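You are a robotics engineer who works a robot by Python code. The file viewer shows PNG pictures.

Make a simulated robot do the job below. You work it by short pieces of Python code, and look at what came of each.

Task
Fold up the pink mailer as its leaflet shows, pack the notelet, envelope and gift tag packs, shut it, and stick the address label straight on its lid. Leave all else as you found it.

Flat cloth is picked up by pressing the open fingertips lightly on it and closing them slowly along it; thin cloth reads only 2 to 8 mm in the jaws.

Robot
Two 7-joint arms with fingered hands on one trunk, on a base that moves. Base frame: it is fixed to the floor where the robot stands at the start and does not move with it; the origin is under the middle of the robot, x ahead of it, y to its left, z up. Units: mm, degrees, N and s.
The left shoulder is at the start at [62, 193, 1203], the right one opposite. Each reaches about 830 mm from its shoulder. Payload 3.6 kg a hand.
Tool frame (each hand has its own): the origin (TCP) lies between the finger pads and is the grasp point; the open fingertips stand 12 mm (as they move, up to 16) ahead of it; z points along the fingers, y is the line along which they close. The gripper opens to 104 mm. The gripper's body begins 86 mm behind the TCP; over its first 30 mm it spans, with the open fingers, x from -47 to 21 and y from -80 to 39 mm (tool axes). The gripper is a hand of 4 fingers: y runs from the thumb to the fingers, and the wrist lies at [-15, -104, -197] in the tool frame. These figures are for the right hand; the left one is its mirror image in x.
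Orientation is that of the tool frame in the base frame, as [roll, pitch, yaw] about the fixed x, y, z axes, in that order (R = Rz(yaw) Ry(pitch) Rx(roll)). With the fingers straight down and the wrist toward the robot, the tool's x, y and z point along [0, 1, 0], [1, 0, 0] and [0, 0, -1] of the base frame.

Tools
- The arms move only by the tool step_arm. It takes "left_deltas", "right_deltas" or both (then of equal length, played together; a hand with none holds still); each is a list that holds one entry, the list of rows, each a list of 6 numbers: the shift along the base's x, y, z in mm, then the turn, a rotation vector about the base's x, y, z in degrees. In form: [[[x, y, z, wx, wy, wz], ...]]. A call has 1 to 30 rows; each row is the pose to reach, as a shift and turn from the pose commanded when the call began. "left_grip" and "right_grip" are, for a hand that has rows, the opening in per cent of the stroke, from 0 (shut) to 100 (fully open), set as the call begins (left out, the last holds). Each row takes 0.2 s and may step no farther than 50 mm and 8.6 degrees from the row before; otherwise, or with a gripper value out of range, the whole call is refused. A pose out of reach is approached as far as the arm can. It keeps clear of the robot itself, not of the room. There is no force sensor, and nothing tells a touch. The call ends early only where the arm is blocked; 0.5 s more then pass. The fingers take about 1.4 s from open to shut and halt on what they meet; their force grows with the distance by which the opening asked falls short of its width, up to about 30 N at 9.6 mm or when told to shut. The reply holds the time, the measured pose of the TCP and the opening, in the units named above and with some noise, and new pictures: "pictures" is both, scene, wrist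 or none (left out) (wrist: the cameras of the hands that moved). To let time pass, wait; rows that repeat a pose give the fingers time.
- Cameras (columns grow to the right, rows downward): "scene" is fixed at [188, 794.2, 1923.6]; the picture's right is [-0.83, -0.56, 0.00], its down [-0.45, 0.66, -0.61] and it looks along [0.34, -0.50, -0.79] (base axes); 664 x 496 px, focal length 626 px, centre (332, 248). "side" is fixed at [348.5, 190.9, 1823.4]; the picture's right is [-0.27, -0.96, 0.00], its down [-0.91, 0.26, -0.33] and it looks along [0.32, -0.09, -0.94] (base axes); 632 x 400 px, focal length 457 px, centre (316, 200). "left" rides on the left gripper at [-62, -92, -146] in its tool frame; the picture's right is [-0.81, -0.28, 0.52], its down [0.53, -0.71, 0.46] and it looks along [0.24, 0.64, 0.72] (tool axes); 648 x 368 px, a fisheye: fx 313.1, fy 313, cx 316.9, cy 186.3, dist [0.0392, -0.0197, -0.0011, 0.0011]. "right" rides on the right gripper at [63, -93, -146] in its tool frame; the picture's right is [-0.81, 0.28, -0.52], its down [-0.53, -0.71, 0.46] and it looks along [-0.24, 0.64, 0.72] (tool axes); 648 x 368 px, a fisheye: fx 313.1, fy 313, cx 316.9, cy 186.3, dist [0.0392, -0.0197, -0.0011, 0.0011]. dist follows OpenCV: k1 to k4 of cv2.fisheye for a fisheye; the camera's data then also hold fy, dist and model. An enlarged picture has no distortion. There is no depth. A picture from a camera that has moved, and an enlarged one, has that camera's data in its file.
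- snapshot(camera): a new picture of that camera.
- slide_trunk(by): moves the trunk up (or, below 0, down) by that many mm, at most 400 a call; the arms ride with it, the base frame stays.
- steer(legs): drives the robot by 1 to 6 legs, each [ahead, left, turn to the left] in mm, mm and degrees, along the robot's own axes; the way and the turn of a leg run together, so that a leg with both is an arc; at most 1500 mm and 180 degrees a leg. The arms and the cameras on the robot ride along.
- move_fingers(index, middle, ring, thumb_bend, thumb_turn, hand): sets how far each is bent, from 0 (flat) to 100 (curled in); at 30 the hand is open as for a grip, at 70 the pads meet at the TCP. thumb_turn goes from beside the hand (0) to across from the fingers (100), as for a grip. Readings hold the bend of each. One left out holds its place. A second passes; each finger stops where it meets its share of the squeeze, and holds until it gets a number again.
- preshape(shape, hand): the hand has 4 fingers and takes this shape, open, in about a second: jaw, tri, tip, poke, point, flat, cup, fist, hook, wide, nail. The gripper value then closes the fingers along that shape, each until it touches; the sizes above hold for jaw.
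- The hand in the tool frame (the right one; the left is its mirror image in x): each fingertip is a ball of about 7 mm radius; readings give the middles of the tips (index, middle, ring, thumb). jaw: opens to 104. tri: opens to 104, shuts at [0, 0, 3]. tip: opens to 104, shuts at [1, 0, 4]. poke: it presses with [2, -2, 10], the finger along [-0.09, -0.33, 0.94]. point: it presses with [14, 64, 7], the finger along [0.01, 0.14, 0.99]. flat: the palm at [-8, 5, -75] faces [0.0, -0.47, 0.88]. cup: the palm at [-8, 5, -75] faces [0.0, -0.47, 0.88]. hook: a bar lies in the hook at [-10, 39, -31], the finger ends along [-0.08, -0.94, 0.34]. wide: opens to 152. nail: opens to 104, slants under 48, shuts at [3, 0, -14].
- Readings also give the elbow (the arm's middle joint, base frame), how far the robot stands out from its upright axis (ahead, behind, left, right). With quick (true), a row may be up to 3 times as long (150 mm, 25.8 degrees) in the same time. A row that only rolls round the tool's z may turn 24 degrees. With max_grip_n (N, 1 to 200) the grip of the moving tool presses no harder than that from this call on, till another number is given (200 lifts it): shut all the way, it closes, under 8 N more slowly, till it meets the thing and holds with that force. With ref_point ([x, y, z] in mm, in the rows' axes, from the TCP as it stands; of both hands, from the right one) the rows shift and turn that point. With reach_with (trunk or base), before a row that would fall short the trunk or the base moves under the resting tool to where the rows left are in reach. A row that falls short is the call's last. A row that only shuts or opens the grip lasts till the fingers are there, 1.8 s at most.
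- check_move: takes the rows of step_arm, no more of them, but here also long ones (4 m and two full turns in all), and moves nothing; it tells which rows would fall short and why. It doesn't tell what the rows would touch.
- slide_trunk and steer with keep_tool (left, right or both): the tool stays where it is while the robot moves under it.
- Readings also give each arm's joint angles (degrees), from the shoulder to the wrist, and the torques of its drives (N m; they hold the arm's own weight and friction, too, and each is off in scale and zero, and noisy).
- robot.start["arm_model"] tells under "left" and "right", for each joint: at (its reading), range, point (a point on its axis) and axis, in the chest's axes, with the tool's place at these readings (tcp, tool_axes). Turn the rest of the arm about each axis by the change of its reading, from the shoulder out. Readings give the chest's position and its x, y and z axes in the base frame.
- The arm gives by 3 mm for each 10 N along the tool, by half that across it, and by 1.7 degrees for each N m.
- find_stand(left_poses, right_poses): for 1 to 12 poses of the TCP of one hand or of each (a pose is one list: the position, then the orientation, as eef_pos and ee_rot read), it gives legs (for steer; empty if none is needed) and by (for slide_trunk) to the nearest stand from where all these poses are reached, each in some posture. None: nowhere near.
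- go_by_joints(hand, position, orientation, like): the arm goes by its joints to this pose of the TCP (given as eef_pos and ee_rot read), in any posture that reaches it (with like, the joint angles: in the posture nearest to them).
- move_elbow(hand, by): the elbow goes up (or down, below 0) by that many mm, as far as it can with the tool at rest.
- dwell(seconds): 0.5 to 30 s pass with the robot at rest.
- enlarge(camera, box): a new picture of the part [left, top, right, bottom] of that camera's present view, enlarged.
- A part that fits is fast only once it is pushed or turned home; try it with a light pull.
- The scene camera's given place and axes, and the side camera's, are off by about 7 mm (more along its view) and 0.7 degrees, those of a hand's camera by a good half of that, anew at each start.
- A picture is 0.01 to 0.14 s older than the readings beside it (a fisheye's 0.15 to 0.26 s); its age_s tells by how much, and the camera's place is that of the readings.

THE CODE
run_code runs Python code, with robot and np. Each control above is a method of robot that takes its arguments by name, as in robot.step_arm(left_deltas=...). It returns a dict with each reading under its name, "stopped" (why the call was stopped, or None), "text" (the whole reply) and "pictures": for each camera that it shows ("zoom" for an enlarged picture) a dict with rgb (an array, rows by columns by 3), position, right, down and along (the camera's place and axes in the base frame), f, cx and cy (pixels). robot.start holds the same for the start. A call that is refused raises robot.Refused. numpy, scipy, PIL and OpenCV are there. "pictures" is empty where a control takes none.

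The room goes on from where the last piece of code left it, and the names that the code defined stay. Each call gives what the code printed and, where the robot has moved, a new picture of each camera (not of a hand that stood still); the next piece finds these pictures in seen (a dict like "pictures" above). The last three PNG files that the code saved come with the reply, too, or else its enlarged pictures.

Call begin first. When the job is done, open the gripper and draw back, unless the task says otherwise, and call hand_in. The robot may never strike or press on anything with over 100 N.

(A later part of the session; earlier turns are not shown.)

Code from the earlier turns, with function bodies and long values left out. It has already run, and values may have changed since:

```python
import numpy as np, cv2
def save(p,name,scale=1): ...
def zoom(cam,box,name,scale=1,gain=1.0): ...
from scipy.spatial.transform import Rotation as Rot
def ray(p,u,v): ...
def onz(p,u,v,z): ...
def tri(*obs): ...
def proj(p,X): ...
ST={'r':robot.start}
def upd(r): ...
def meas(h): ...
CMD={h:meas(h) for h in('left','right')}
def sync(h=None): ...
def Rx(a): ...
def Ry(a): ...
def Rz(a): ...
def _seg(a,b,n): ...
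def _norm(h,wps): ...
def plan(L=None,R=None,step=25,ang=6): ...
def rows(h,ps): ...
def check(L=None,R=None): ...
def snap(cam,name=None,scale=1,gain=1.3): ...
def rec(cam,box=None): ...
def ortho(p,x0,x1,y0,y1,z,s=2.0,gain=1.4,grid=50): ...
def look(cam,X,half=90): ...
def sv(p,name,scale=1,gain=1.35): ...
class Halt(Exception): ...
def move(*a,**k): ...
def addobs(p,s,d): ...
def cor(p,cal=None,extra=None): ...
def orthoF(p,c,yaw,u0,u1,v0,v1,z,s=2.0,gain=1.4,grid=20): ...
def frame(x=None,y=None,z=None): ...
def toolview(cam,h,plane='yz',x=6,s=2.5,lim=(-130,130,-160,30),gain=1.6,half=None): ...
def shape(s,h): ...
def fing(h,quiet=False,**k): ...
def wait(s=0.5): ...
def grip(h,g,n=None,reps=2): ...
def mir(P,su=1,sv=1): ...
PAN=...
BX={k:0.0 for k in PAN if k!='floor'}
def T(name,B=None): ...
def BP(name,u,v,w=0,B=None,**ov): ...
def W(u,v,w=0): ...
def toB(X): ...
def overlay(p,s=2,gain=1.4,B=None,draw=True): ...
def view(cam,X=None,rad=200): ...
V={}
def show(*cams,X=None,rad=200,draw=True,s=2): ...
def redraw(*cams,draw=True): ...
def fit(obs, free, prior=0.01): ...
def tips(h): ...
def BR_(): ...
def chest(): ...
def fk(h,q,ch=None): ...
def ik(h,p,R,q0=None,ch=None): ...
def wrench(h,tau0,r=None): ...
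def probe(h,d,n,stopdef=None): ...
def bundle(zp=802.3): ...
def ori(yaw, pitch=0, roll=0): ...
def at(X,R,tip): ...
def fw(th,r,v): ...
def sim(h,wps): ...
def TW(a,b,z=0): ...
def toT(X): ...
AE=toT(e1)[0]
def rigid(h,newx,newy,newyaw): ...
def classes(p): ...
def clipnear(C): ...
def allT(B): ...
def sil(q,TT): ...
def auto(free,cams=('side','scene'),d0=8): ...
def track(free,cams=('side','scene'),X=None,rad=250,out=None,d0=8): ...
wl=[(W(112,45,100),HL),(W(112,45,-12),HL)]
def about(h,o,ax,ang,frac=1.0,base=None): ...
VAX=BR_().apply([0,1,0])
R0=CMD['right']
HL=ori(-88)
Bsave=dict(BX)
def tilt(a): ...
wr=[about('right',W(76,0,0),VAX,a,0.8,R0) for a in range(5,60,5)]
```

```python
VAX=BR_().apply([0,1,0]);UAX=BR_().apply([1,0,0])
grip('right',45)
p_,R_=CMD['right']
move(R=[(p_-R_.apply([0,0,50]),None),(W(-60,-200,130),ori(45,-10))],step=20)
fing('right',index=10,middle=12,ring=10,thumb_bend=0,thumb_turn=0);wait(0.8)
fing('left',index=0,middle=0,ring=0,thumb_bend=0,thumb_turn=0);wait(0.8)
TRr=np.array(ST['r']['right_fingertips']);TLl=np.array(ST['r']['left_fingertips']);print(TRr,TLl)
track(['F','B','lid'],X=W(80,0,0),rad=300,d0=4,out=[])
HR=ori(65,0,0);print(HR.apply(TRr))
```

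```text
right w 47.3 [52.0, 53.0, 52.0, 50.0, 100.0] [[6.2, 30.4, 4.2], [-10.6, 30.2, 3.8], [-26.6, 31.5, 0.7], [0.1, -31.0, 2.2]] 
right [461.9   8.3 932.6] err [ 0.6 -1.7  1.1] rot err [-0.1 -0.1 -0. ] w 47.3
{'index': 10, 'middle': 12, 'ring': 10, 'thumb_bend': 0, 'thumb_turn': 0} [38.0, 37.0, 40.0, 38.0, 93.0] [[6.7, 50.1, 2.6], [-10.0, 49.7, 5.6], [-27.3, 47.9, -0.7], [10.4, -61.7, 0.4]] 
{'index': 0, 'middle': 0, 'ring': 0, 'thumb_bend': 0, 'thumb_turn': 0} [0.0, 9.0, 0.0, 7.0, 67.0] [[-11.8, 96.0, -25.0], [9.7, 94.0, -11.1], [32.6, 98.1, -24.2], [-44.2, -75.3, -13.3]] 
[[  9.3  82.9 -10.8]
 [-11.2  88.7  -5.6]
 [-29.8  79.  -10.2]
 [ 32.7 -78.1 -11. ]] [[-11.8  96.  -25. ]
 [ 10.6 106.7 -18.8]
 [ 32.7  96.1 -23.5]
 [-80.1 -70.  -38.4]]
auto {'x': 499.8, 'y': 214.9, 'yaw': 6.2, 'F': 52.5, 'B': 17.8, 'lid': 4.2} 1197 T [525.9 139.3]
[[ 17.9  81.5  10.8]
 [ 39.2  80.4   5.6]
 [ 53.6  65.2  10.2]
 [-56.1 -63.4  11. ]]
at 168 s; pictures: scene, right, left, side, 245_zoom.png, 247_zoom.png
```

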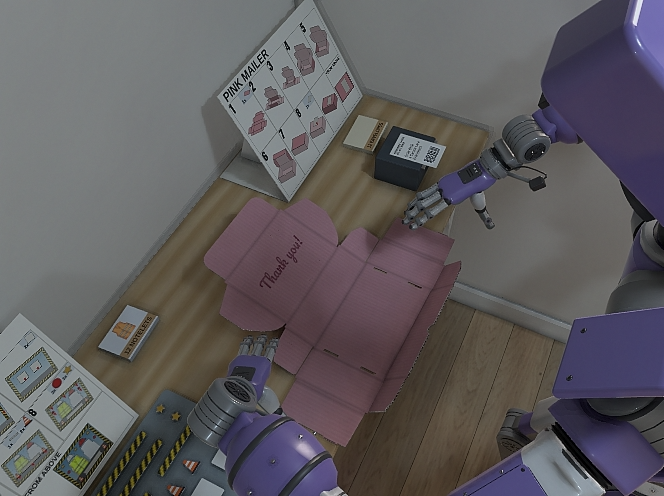

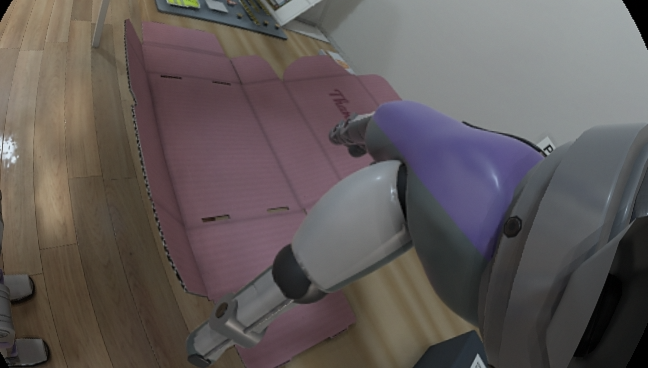

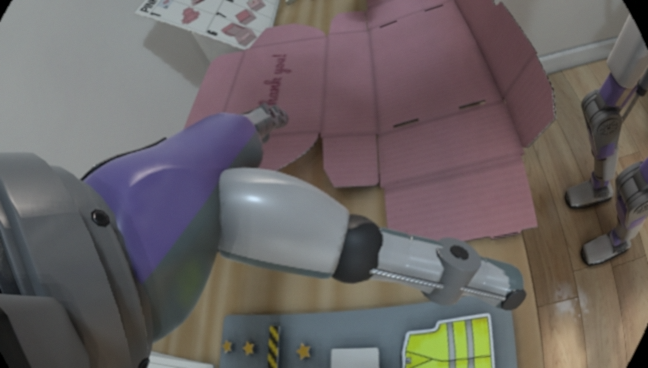

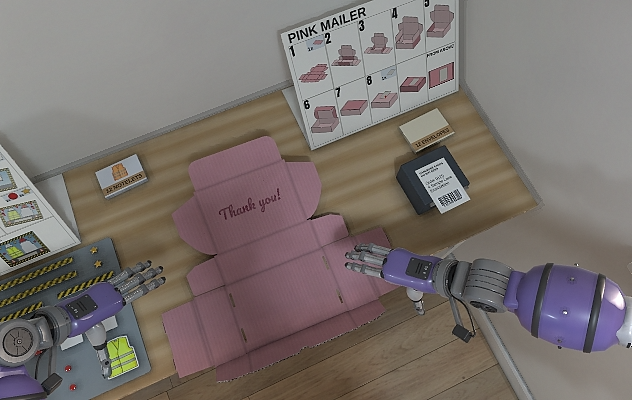

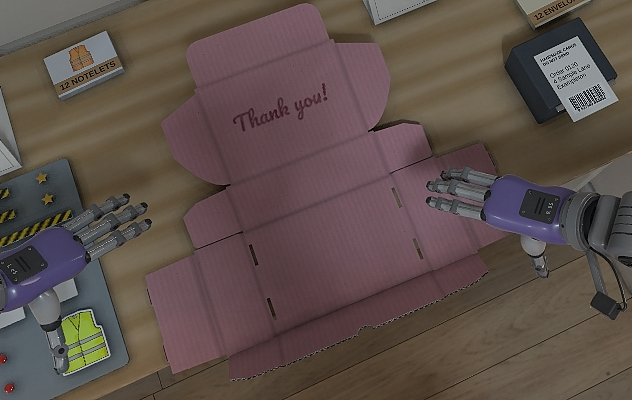

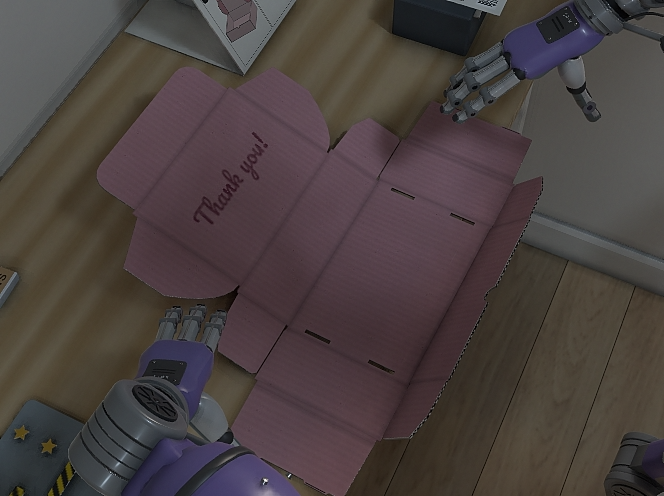

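```python
def settle(h=None):
    hs=[h] if h else ['left','right']
    for i in range(8):
        a=np.array([ST['r'][k+'_fingertips'] for k in hs]);wait(0.5)
        if np.abs(np.array([ST['r'][k+'_fingertips'] for k in hs])-a).max()<1.6: break
    for k in hs: print(k,ST['r'][k+'_bend'],ST['r'][k+'_fingertips'])
def FT(h): return np.array(ST['r'][h+'_fingertips'],float)
def setf(h,i,m,r_,tb=None,tt=None):
    k=dict(index=i,middle=m,ring=r_,thumb_bend=tb,thumb_turn=tt);fing(h,quiet=True,**{a:b for a,b in k.items() if b is not None});settle(h)
def chain(a,b,r0,r1,name):
    n=max(2,int(np.linalg.norm(np.array(b)-a)/5)+1);return [(np.array(a)+(np.array(b)-np.array(a))*t,r0+(r1-r0)*t,name) for t in np.linspace(0,1,n)]
def handS(h,ft=None):
    ft=(FT(h) if ft is None else np.array(ft,float)).copy();sx=1 if h=='right' else -1;ft[:,0]*=sx;S=[]
    for i,(nm,M,L) in enumerate([('index',(8,29,-78),(46,25.5,14)),('middle',(-11,32,-78),(46,28,17.5)),('ring',(-30,29,-78),(46,25.5,15))]):
        M=np.array(M,float);d=ft[i]-M;D=np.hypot(d[1],d[2]);best=None
        bs=np.radians(np.arange(0,110,1.));e=L[0]+L[1]*np.exp(-1j*bs)+L[2]*np.exp(-1.75j*bs);j=np.argmin(abs(abs(e)-D));b=bs[j]
        ph=np.exp(1j*(np.arctan2(d[1],d[2])-np.angle(e[j])));p1=L[0]*ph;p2=p1+L[1]*ph*np.exp(-1j*b)
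        P1=M+[d[0]*.55,p1.imag,p1.real];P2=M+[d[0]*.85,p2.imag,p2.real]
        S+=chain(M,P1,8,7.5,nm+'1')+chain(P1,P2,7.5,7,nm+'2')+chain(P2,ft[i],7,7,nm+'3')
    Bt=np.array([10,-28,-94.]);d=ft[3]-Bt;D=np.linalg.norm(d);dn=d/D;o=np.array([0,-1.,0])-dn*(-dn[1]);o=o/max(np.linalg.norm(o),1e-6);bow=np.sqrt(max(0,101**2-D**2))*0.42
    P1=Bt+d*.44+o*bow;P2=Bt+d*.8+o*bow*.8
    S+=chain(Bt,P1,14,12,'thumb1')+chain(P1,P2,9,8,'thumb2')+chain(P2,ft[3],8,7.5,'thumb3')
    for x in(-33,-13,7): S+=chain((x,-48,-113),(x,18,-85),19,14,'palm')
    ax=np.array([0,.47,.88]);e2=np.array([0,.88,-.47])
    for a in np.arange(0,6.28,.45): S.append((np.array([-15,-65,-127.])+22*(np.cos(a)*np.array([1,0,0])+np.sin(a)*e2),12,'flange'))
    S+=chain((-15,-75,-148),(-15,-104,-197),32,50,'wrist')+chain((20,-75,-140),(63,-93,-152),8,8,'camera')+[(np.array([63,-96,-155.]),20,'camera')]
    P=np.array([s[0] for s in S],float);P[:,0]*=sx
    return P,np.array([s[1] for s in S],float),np.array([s[2] for s in S])
def polydist(P,poly):
    a=np.array(poly,float);b=np.roll(a,-1,0);q=P[:,None,:2];ab=(b-a)[None];t=np.clip(((q-a)*ab).sum(2)/(ab**2).sum(2),0,1)
    d=np.linalg.norm(q-(a+t[...,None]*ab),axis=2).min(1)
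    cr=((a[None,:,1]>q[...,1])!=(b[None,:,1]>q[...,1]))&(q[...,0]<(ab[...,0])*(q[...,1]-a[None,:,1])/(ab[...,1]+1e-12)+a[None,:,0])
    return np.hypot(np.where(cr.sum(1)%2==1,0,d),P[:,2])
OBST={'dispenser':((560,720),(-345,-205),(800,895)),'mat':((490,812),(450,790),(800,822)),'table':((AE,1030),(-490,1600),(770,800.3))}
def world(h,pose,ft=None,arm=True):
    P,r,nm=handS(h,ft);X=pose[1].apply(P)+pose[0];e=0
    if arm:
        q,e=ik(h,*pose);pts=fk(h,q)[2];S=chain(pts[5]+(pts[3]-pts[5])*.3,pts[5]+(pts[3]-pts[5])*.5,62,66,'forearm')+chain(pts[5]+(pts[3]-pts[5])*.7,pts[3],50,55,'elbow')
        X=np.vstack([X,[s[0] for s in S]]);r=np.r_[r,[s[1] for s in S]];nm=np.r_[nm,[s[2] for s in S]]
    return X,r,nm,e
def clear(h,pose,lim=12,ft=None,other=None,arm=True,**ov):
    X,r,nm,e=world(h,pose,ft,arm);TT=allT(dict(BX,**ov));out=[]
    for k,(Rm,t) in TT.items():
        d=polydist((X-t)@Rm,PAN[k][3])-r-1.2
        for n in set(nm[d<lim]): out.append((round(float(d[nm==n].min()),1),k,str(n)))
    XT=toT(X)
    for k,b in OBST.items():
        b=np.array(b);d=np.linalg.norm(np.maximum(np.maximum(b[:,0]-XT,XT-b[:,1]),0),axis=1)-r
        if d.min()<lim: out.append((round(float(d.min()),1),k,str(nm[d.argmin()])))
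    if other is not None:
        X2,r2,n2,_=world('left' if h=='right' else 'right',other,None,arm);d=np.linalg.norm(X[:,None]-X2[None],axis=2)-r[:,None]-r2[None];i,j=np.unravel_index(d.argmin(),d.shape)
        if d[i,j]<lim+25: out.append((round(float(d[i,j]),1),'OTHER '+n2[j],str(nm[i])))
    print(('IK %.0f '%e if e>0.5 else '')+' | '.join('%s:%s %.0f'%(b,c,a) for a,b,c in sorted(out)[:9]) or 'free')
settle()
HR=ori(65,0,0);hold=at(W(10,-140,8),HR,FT('right')[1])
clear('right',hold,25,B=117,lid=10)
sweep=[]
for b in (20,30,45,60,75,90,105,118):
    Rl=ori(-60-b*0.22,-15+b*0.1);X=BP('lid',76+118+b*0.15,112,-12+min(b,70)*0.05,B=dict(BX,B=b,lid=3))
    sweep.append(at(X,Rl,FT('left')[0]));print(b,toB(X),end=' ');clear('left',sweep[-1],other=hold,B=b,lid=3)
```

```text
left [0.0, 0.0, 1.0, 0.0, 5.0] [[-11.8, 96.0, -25.0], [10.6, 106.7, -18.8], [32.7, 96.1, -23.5], [-107.3, -45.8, -90.7]]
right [10.0, 12.0, 10.0, 2.0, 57.0] [[10.4, 85.7, -13.3], [-11.2, 88.7, -5.6], [-31.0, 85.8, -12.6], [61.7, -75.7, -23.9]]
SR:middle3 -0 | table:middle3 2 | SR:ring3 7 | SR:index3 8 | SR:middle2 14 | floor:index3 14 | floor:middle3 15 | SR:ring2 18 | SR:index2 18
20 [193.1 112.   33.7] IK 14 flL:index2 -8 | flL:middle2 -8 | flL:ring1 -8 | flL:middle1 -6 | flL:index3 -5 | flL:ring2 -5 | flL:index1 2 | lid:index3 4 | flL:middle3 4
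30 [186.4 112.   54.7] IK 7 flL:middle1 -8 | flL:middle2 -8 | flL:index2 -8 | flL:index3 -6 | flL:ring1 -5 | flL:ring2 1 | flL:index1 3 | lid:index3 3 | flL:middle3 7
45 [169.4 112.   83.6] flL:middle1 -8 | flL:index2 -8 | flL:index3 -6 | flL:middle2 -4 | flL:ring1 1 | flL:index1 2 | lid:index3 3 | lid:index2 8 | flL:ring2 10
60 [145.  112.  107.3] flL:middle1 -8 | flL:index2 -7 | flL:index3 -5 | flL:index1 -1 | lid:index3 2 | flL:middle2 2 | lid:index2 8 | flL:ring1 10
75 [114.8 112.  123.8] flL:index2 -8 | flL:index1 -7 | flL:index3 -3 | flL:middle1 1 | lid:index3 2 | lid:index2 9 | flL:middle2 10
90 [ 81.3 112.  131.9] flL:index1 -6 | flL:index2 -3 | flL:index3 -1 | lid:index3 2 | lid:index2 10 | flL:palm 11
105 [ 46.3 112.  130.9] flL:index3 0 | lid:index3 2 | flL:index2 2 | flL:index1 5 | lid:index2 11
118 [ 16.7 112.  122.5] flL:index3 0 | lid:index3 2 | flL:index2 5 | flL:index1 12
at 172 s; pictures: scene, right, side
```

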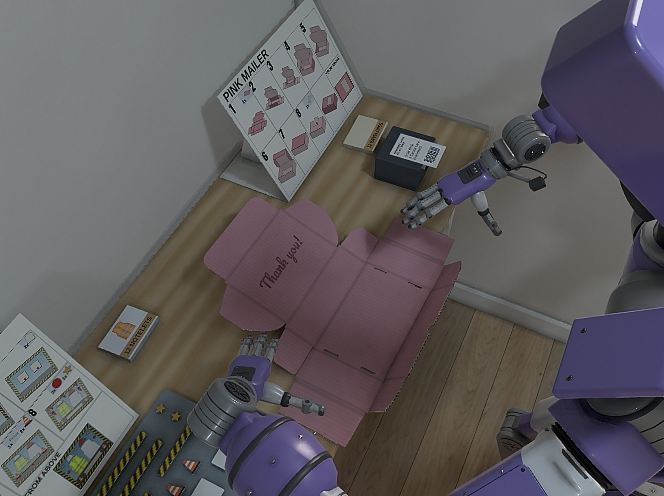

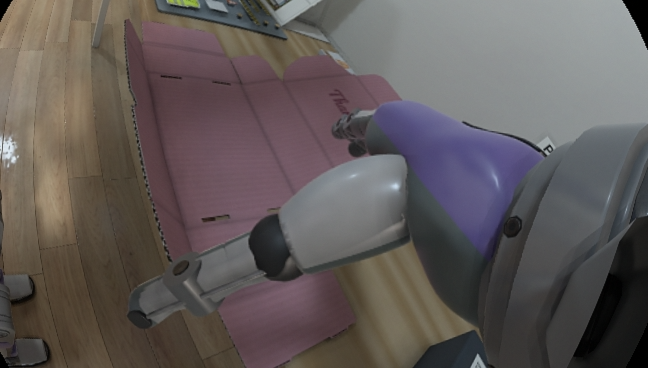

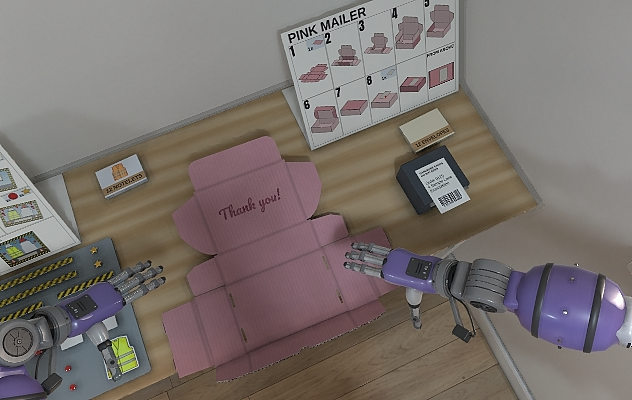

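```python
r=upd(robot.step_arm(right_deltas=[[[0]*6]],max_grip_n=200))
setf('right',10,13,9,0,0)
r=upd(robot.slide_trunk(by=-50,keep_tool='both'));sync();print(r['chest position'],r['right_elbow'],r['stopped'])
HR=ori(55,5,0);print(HR.apply(FT('right')))
hold=at(W(8,-140,8),HR,FT('right')[1]);clear('right',hold,20,B=117,lid=10)
move(R=[(hold[0]+[0,0,50],HR),(hold[0]+[0,0,6],HR)],step=15);print(ST['r']['right_elbow'])
probe('right',np.array([0,0,-4.]),6)
```

```text
right [10.0, 13.0, 9.0, 0.0, 1.0] [[10.4, 85.7, -13.3], [-11.5, 88.0, -4.9], [-31.1, 88.6, -14.9], [106.9, -46.6, -90.0]]
[110.9, 205.0, 1235.5] [204.4, -292.4, 1235.2] None
[[  32.5   80.9    5.8]
 [  52.5   71.7   -2.8]
 [  70.4   63.5    7.1]
 [-112.3   17.6   93.7]]
SR:middle3 -0 | table:middle3 2 | SR:index3 8 | SR:ring3 10 | floor:index3 12 | SR:middle2 15 | floor:middle3 15
right [469.5   6.5 817.9] err [-0.9  1.6 -0.4] rot err [-0.1  0.  -0. ] w 166.1
[264.7, -266.6, 1152.5]
cmd [470.4   4.9 814.3] err [-1.1  1.3 -1.9] F [-1.1 -1.6  3. ] tipz [818.  809.5 819.4 906. ] def [0. 0. 0. 0.]
cmd [470.4   4.9 810.3] err [-1.2  1.7  0.4] F [1.  0.2 2.1] tipz [816.9 808.4 818.3 904.2] def [0. 0. 0. 0.]
cmd [470.4   4.9 806.3] err [0.1 1.1 2.9] F [-0.3 -0.6  9.1] tipz [816.6 808.1 818.1 901.8] def [0. 0. 0. 0.]
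cmd [470.4   4.9 802.3] err [-0.6  0.8  4.1] F [-2.2 -2.2 13.6] tipz [815.  808.1 816.7 898. ] def [0.  1.6 0.  0. ]
cmd [470.4   4.9 798.3] err [0.8 1.1 7.7] F [-0.3 -1.7 18.2] tipz [816.2 806.5 818.1 896.4] def [0.  1.5 0.  0. ]
cmd [470.4   4.9 794.3] err [0.8 2.9 7.5] F [-0.8 -1.4 18.5] tipz [812.1 807.6 814.1 892.2] def [0.  5.4 0.  0. ]
at 183 s; pictures: scene, right, side
```

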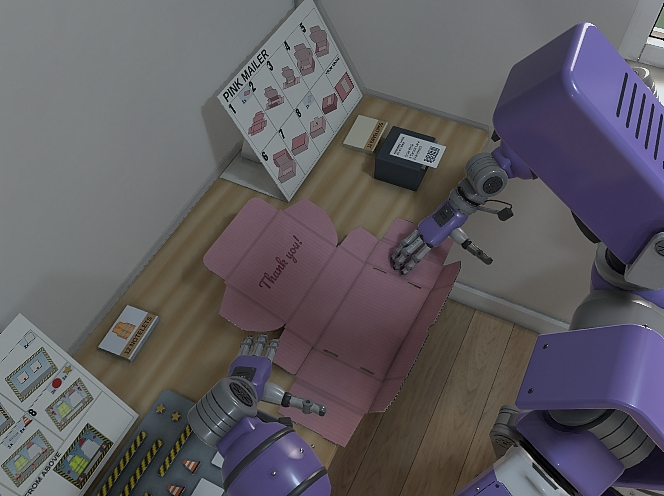

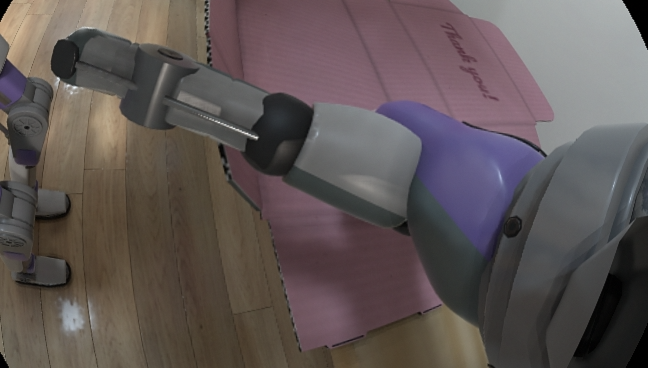

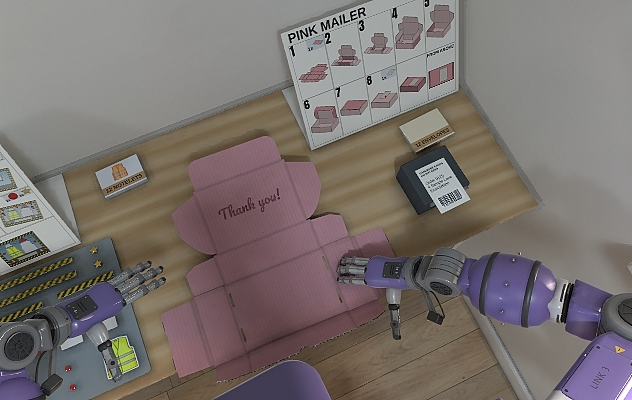

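```python
move(R=[(hold[0]+[0,0,45],HR)],step=15)
shape('jaw','right');settle('right')
for yaw,u,v in[(80,-22,-198),(70,-15,-198),(90,-25,-198)]:
    hold=(W(u,v,10),ori(yaw));print(yaw,end=' ');clear('right',hold,20,B=117,lid=8);print(toB(hold[1].apply(FT('right'))+hold[0])[:,:2].round().tolist());sim('right',[hold])
```

```text
right [469.9   6.  857.3] err [-0.5  1.1  0. ] rot err [-0.1 -0.   0.1] w 166.1
jaw [30.0, 30.0, 30.0, 12.0, 96.0] [[6.4, 58.7, 3.3], [-12.0, 59.4, 4.2], [-27.3, 60.9, 0.5], [5.3, -60.8, 1.5]] 100.8
right [30.0, 30.0, 30.0, 30.0, 97.0] [[6.4, 58.7, 3.3], [-12.0, 59.4, 4.2], [-27.3, 60.9, 0.5], [-0.3, -59.1, 1.0]]
80 SR:middle3 -2 | SR:index3 -2 | table:middle3 -0 | inR:thumb3 0 | SR:ring3 1 | flR:palm 12 | SR:index2 13 | flR:ring1 13 | floor:index3 14
[[-18.0, -139.0], [0.0, -142.0], [15.0, -143.0], [-32.0, -256.0]]
[ 58.  67. -63. 100. 101. -48. -64.] 0.0 elbow [ 286.9 -243.6 1116. ] wrist [ 507.4  -89.5 1008.8]
70 SR:middle3 -2 | SR:index3 -2 | table:middle3 -0 | inR:thumb3 0 | SR:ring3 1 | eBR:ring1 9 | eBR:ring2 10 | flR:palm 12 | SR:index2 13
[[-1.0, -141.0], [17.0, -146.0], [31.0, -150.0], [-35.0, -254.0]]
[ 58.  68. -65. 103.  96. -41. -52.] 0.0 elbow [ 282.7 -248.3 1122.2] wrist [ 496.   -88.6 1008.8]
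90 SR:middle3 -2 | SR:index3 -2 | table:middle3 -0 | inR:thumb3 0 | SR:ring3 1 | flR:palm 7 | flR:ring1 12 | SR:index2 13 | floor:ring3 13
[[-31.0, -139.0], [-13.0, -139.0], [2.0, -137.0], [-25.0, -257.0]]
[ 59.  64. -62.  97. 103. -56. -74.] 0.0 elbow [ 295.3 -235.8 1108.8] wrist [ 522.6  -86.9 1008.8]
at 186 s; pictures: scene, right, side
```

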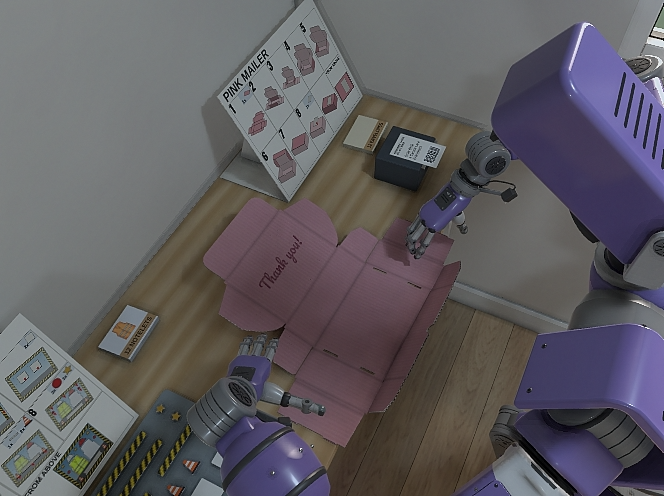

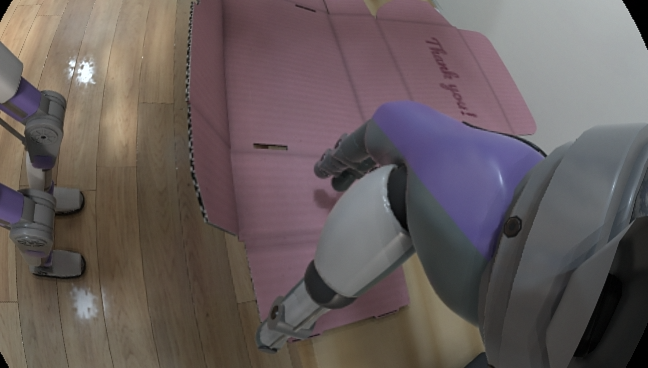

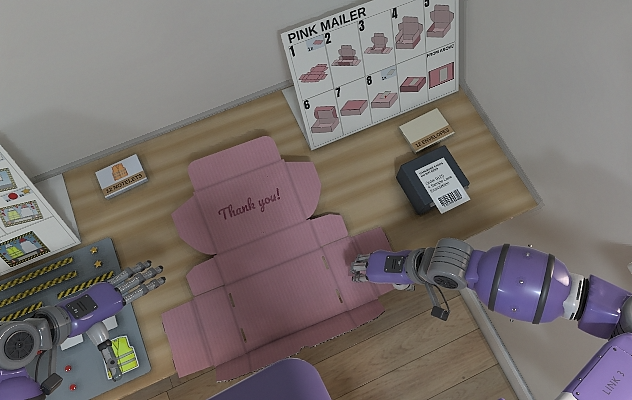

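```python
shape('wide','right');settle('right')
HR=ori(65,0)
hold=(W(5,0,-6),HR);clear('right',hold,20,B=85,lid=8);print(toB(hold[1].apply(FT('right'))+hold[0]).round().tolist());sim('right',[hold])
move(R=[(W(0,-140,70),ori(60)),(W(5,0,60),HR),(W(5,0,0),HR)],step=20)
move(R=[(W(5,0,-17),HR)],step=5);print(toB(tips('right')))
Rl=ori(-62,-18);IL=FT('left')[0]
ins=[at(W(150,230,70),Rl,IL),at(W(168,195,23),Rl,IL),at(W(196,118,23),Rl,IL)]
for w in ins: clear('left',w,other=CMD['right'])
check(L=ins)
```

```text
wide [15.0, 18.0, 16.0, 0.0, 100.0] [[6.2, 81.1, -12.4], [-11.3, 79.6, -9.7], [-26.3, 79.1, -12.8], [0.0, -82.8, -14.5]] 148.3
right [14.0, 16.0, 13.0, 0.0, 100.0] [[6.2, 81.8, -14.1], [-11.2, 82.6, -12.2], [-27.6, 83.1, -16.5], [-0.5, -83.9, -15.0]]
floor:middle3 -2 | floor:index3 -0 | floor:thumb3 0 | table:middle3 0 | floor:ring3 2 | B:ring3 4 | B:ring2 6 | B:ring1 12 | floor:index2 13
[[34.0, 77.0, 8.0], [50.0, 70.0, 6.0], [65.0, 64.0, 11.0], [-30.0, -76.0, 9.0]]
[ 65.  41. -73. 103.  56. -46.  -5.] 0.0 elbow [ 355.4 -141.1 1047.9] wrist [485.3 111.7 992.8]
right [504.2 216.7 800.2] err [-0.5  1.3 -1.3] rot err [-0.1  0.3 -0. ] w 151.5
right [504.9 216.1 792.8] err [0.2 0.7 8.3] rot err [ 0.8 -0.5 -0. ] w 152.2
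[[ 34.1  77.2   6.7]
 [ 50.3  73.6   8.3]
 [ 64.7  64.    9.2]
 [-30.8 -75.4   5.6]]
free
mat:thumb1 12
flL:index2 -8 | flL:index1 -7 | flL:middle1 -5 | flL:middle2 -2 | flL:index3 3 | flL:ring1 3 | flL:ring2 4 | flL:middle3 12
every row is in reach
left fingertips at the last pose, as now bent (base frame): [[682.0, 353.0, 823.0], [707.0, 356.0, 820.0], [720.0, 377.0, 822.0], [516.0, 427.0, 841.0]]
at 193 s; pictures: scene, right, side
```

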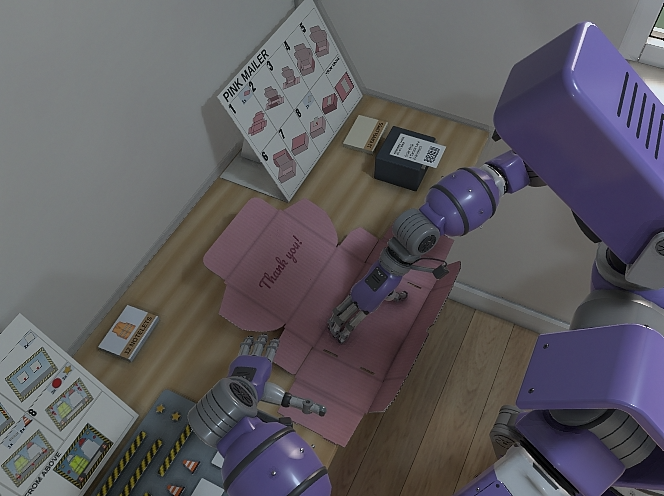

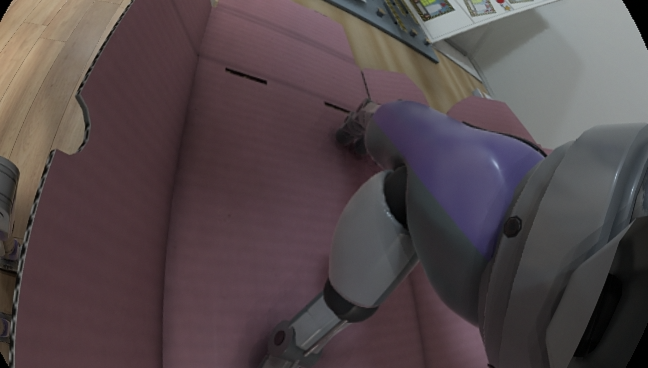

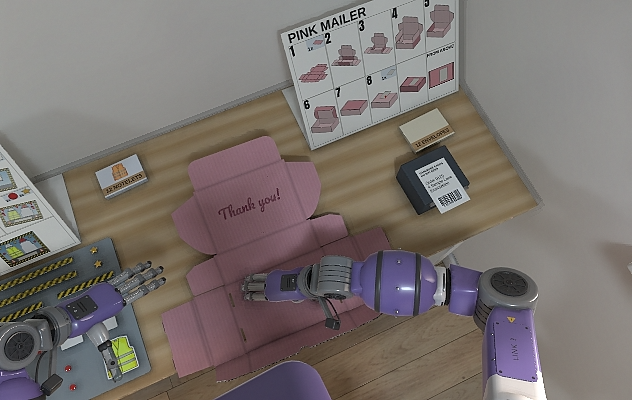

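```python
Rl=ori(-62,-19)
ins=[at(W(185,230,75),Rl,IL),at(W(190,195,25),Rl,IL),at(W(222,132,25),Rl,IL)]
for w in ins: clear('left',w,other=CMD['right'])
sweep=[]
for b in (25,35,45,55,65,75,85):
    Rl=ori(-60-b*0.25,-19+b*0.14);X=BP('lid',76+150-b*0.15,130-b*0.2,-24+b*0.16,B=dict(BX,B=b,lid=3))
    sweep.append(at(X,Rl,IL));print(b,toB(X),end=' ');clear('left',sweep[-1],5,other=CMD['right'],B=b,lid=3)
r=check(L=ins+sweep)
if 'every row' in r['text']:
    move(L=ins[:2],step=20);move(L=ins[2:],step=8)
    show('scene',X=W(150,100,30),rad=180)
```

```text
free
mat:thumb1 11
IK 2 flL:index1 -4 | flL:index2 -2 | flL:middle1 6 | flL:middle2 7 | flL:index3 11
25 [216.2 125.   47.7] flL:index1 -8 | flL:index2 -8 | flL:middle1 -3 | flL:middle2 0 | flL:index3 4
35 [203.6 123.   71.6] flL:index2 -8 | flL:index1 -6 | flL:middle1 -3 | flL:middle2 2 | flL:index3 3
45 [187.1 121.   92.6] flL:index2 -8 | flL:index1 -6 | flL:middle1 -3 | flL:index3 2 | flL:middle2 4
55 [167.1 119.  110.1] flL:index2 -8 | flL:index1 -7 | flL:middle1 -0 | flL:index3 1
65 [144.6 117.  123.5] flL:index1 -9 | flL:index2 -9 | flL:index3 0 | flL:middle1 3
75 [120.2 115.  132.3] flL:index1 -8 | flL:index2 -6 | flL:index3 0
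85 [ 94.9 113.  136.6] flL:index1 -5 | flL:index2 -2 | flL:index3 1 | lid:index3 4
left hand would fall short: row 3 (row 3: the arm is stretched; short by 11.0 mm and 0.0 degrees; another posture of the arm reaches the last pose; with reach_with the robot looks for a place from which the rows are in reach)
left fingertips at the last pose, as now bent (base frame): [[582.0, 337.0, 937.0], [607.0, 332.0, 932.0], [626.0, 347.0, 936.0], [451.0, 456.0, 983.0]]
at 193 s; pictures: scene, side
```

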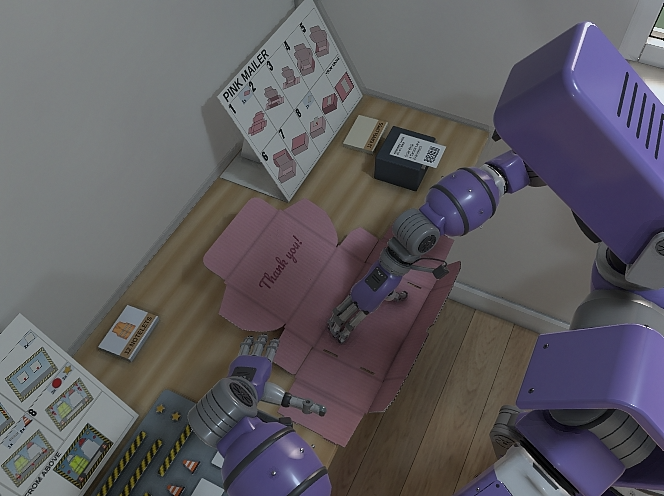

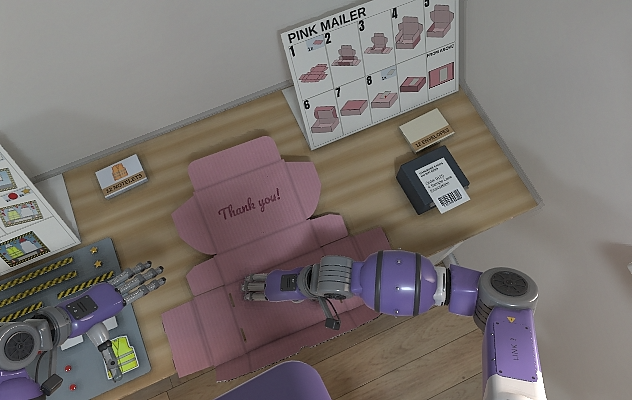

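```python
Rl=ori(-56,-19)
ins=[at(W(180,230,75),Rl,IL),at(W(185,195,25),Rl,IL),at(W(220,136,25),Rl,IL)]
for w in ins: clear('left',w,other=CMD['right'])
r=check(L=ins+sweep)
if 'every row' in r['text']:
    move(L=ins[:2],step=20);move(L=ins[2:],step=8)
    move(L=sweep[:3],step=8)
    BX['B']=45
    track(['B','lid','flL'],X=W(120,40,30),rad=260,d0=8)
```

```text
free
free
flL:index1 -3 | flL:index2 -3 | flL:middle1 6 | flL:middle2 6 | flL:index3 10
every row is in reach
left fingertips at the last pose, as now bent (base frame): [[582.0, 337.0, 937.0], [607.0, 332.0, 932.0], [626.0, 347.0, 936.0], [451.0, 456.0, 983.0]]
left [620.  498.3 771.3] err [ 1.8 -1.2 -0.3] rot err [-0.1  0.1 -0.2] w 168.8
left [660.3 444.6 770.8] err [ 0.9 -0.1 -0.8] rot err [-0.1  0.2 -0.1] w 168.7
left [645.  437.7 848.8] err [-1.1 -2.7  0.2] rot err [ 0.1 -0.2  0. ] w 169.0
auto {'x': 499.7, 'y': 215.7, 'yaw': 6.1, 'B': 44.1, 'lid': 9.4, 'flL': 13.8} 1385 T [525.9 140.1]
at 202 s; pictures: scene, left, side, a.png, b.png
```

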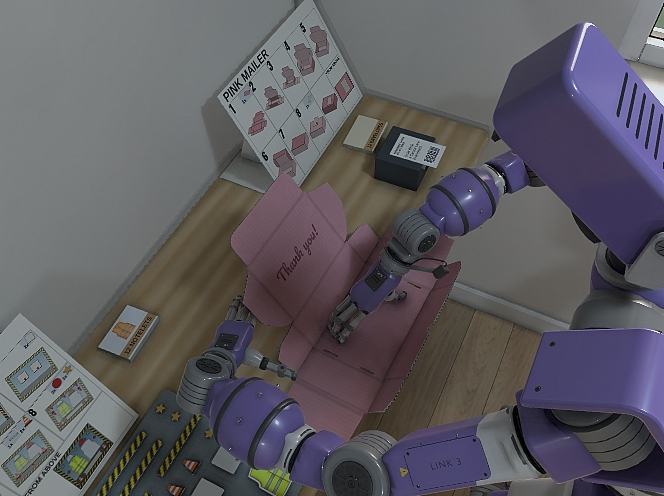

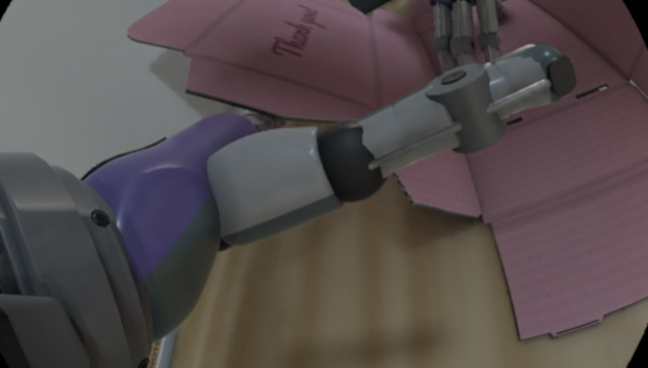

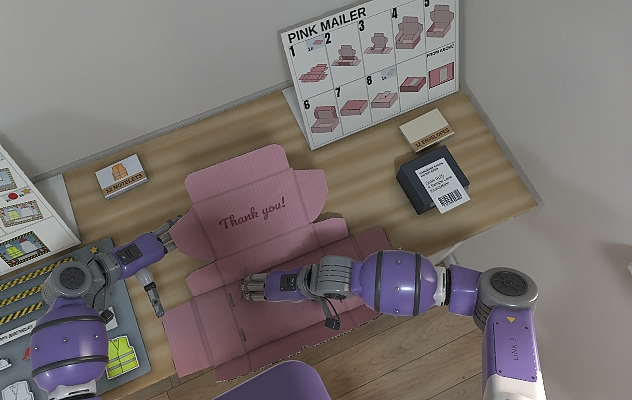

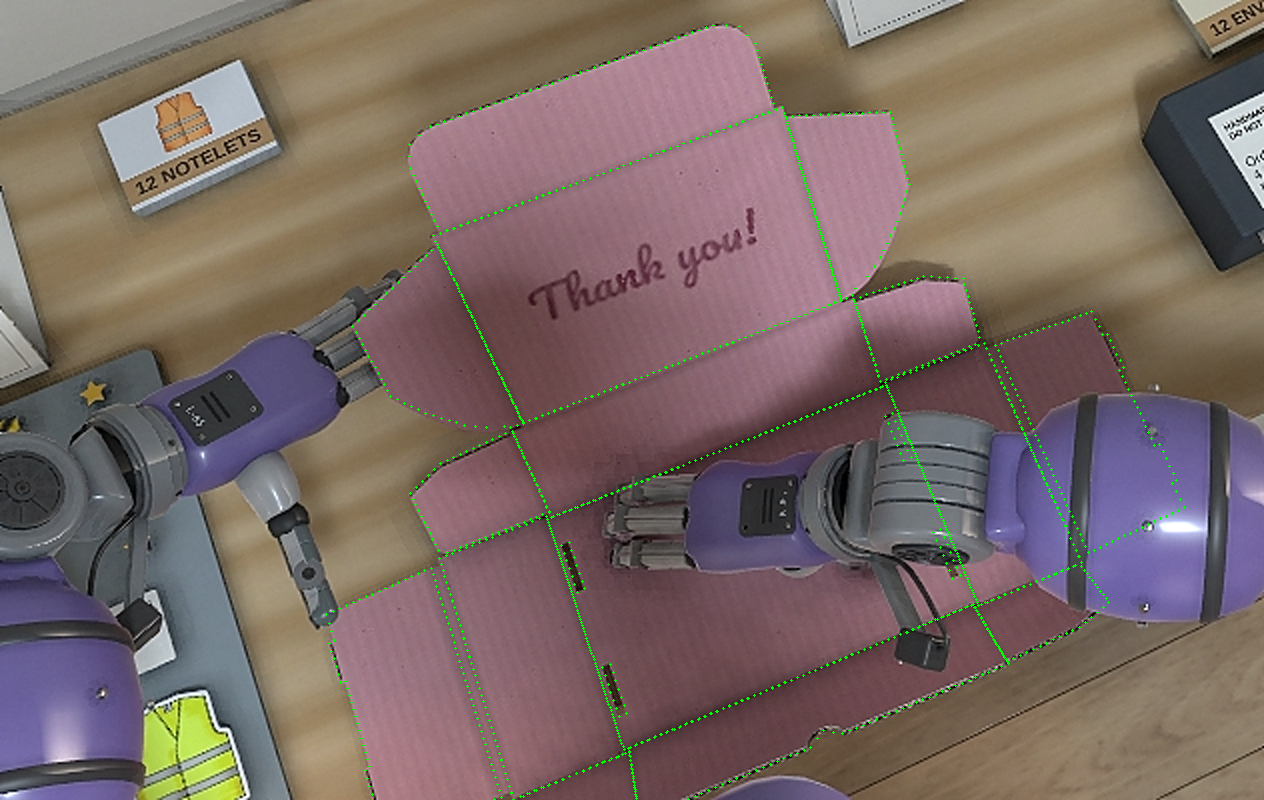

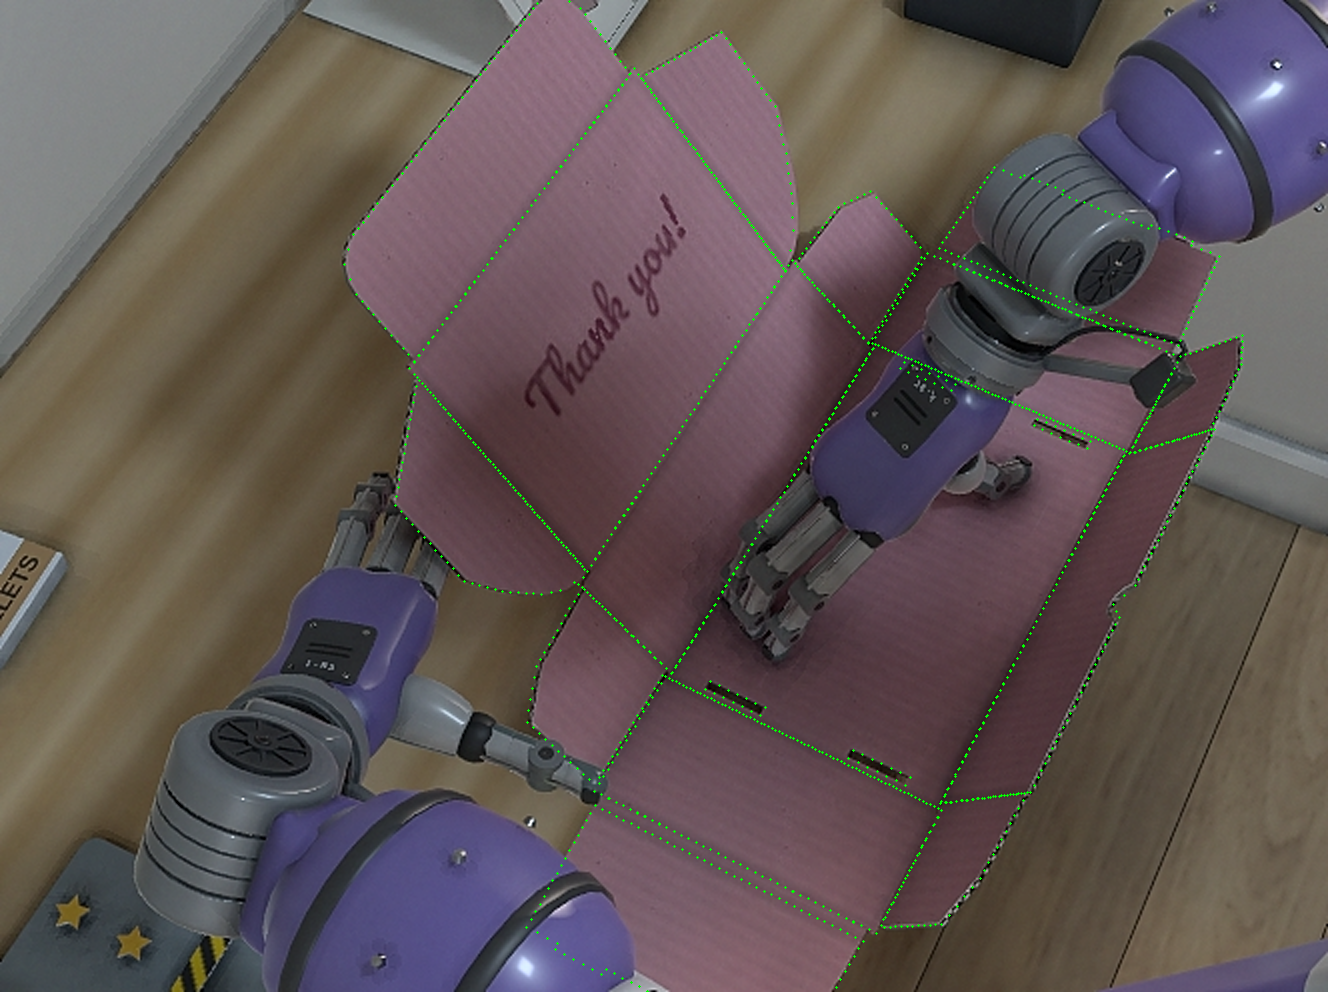

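```python
move(L=sweep[3:],step=8)
BX.update(B=82,lid=9)
track(['B','lid','flL'],X=W(60,20,90),rad=270,d0=4,out=[]);save(overlay(V['scene']),'c.png')
move(L=sweep[1:-1][::-1],step=10)
hold=(W(-13,-197,10),ori(82,-1.5))
move(R=[(W(0,0,40),HR),(W(-5,-100,70),ori(70))],step=15)
shape('jaw','right');settle('right')
BX.update(B=55,lid=2,flL=0)
track(['B','lid','flL','F'],X=W(60,20,90),rad=270,d0=4,out=['scene'])
```

```text
left [571.1 428.9 899.6] err [ 1.6 -0.7 -1.8] rot err [-0.1 -0.   0.3] w 167.6
auto {'x': 500.1, 'y': 216.3, 'yaw': 6.1, 'B': 80.6, 'lid': 8.4, 'flL': 10.2} 946 T [526.4 140.6]
left [658.9 440.5 824.5] err [-0.3 -1.4 -1. ] rot err [-0.2 -0.1  0.2] w 168.0
right [505.9 117.3 872.5] err [0.2 1.  1. ] rot err [-0.1 -0.1 -0.3] w 151.8
jaw [30.0, 29.0, 27.0, 26.0, 98.0] [[6.1, 58.6, 3.2], [-11.0, 62.2, 2.7], [-27.0, 64.6, -3.0], [0.8, -60.7, 0.2]] 102.7
right [31.0, 30.0, 30.0, 33.0, 97.0] [[6.0, 56.3, 3.1], [-10.3, 59.1, 3.6], [-27.4, 59.7, 0.3], [-0.5, -60.1, 2.0]]
auto {'x': 501.8, 'y': 217.4, 'yaw': 6.1, 'B': 49.8, 'lid': -3.4, 'flL': 2.6, 'F': 51.3} 1429 T [528.3 141.4]
at 213 s; pictures: scene, right, left, side, c.png, a.png
```

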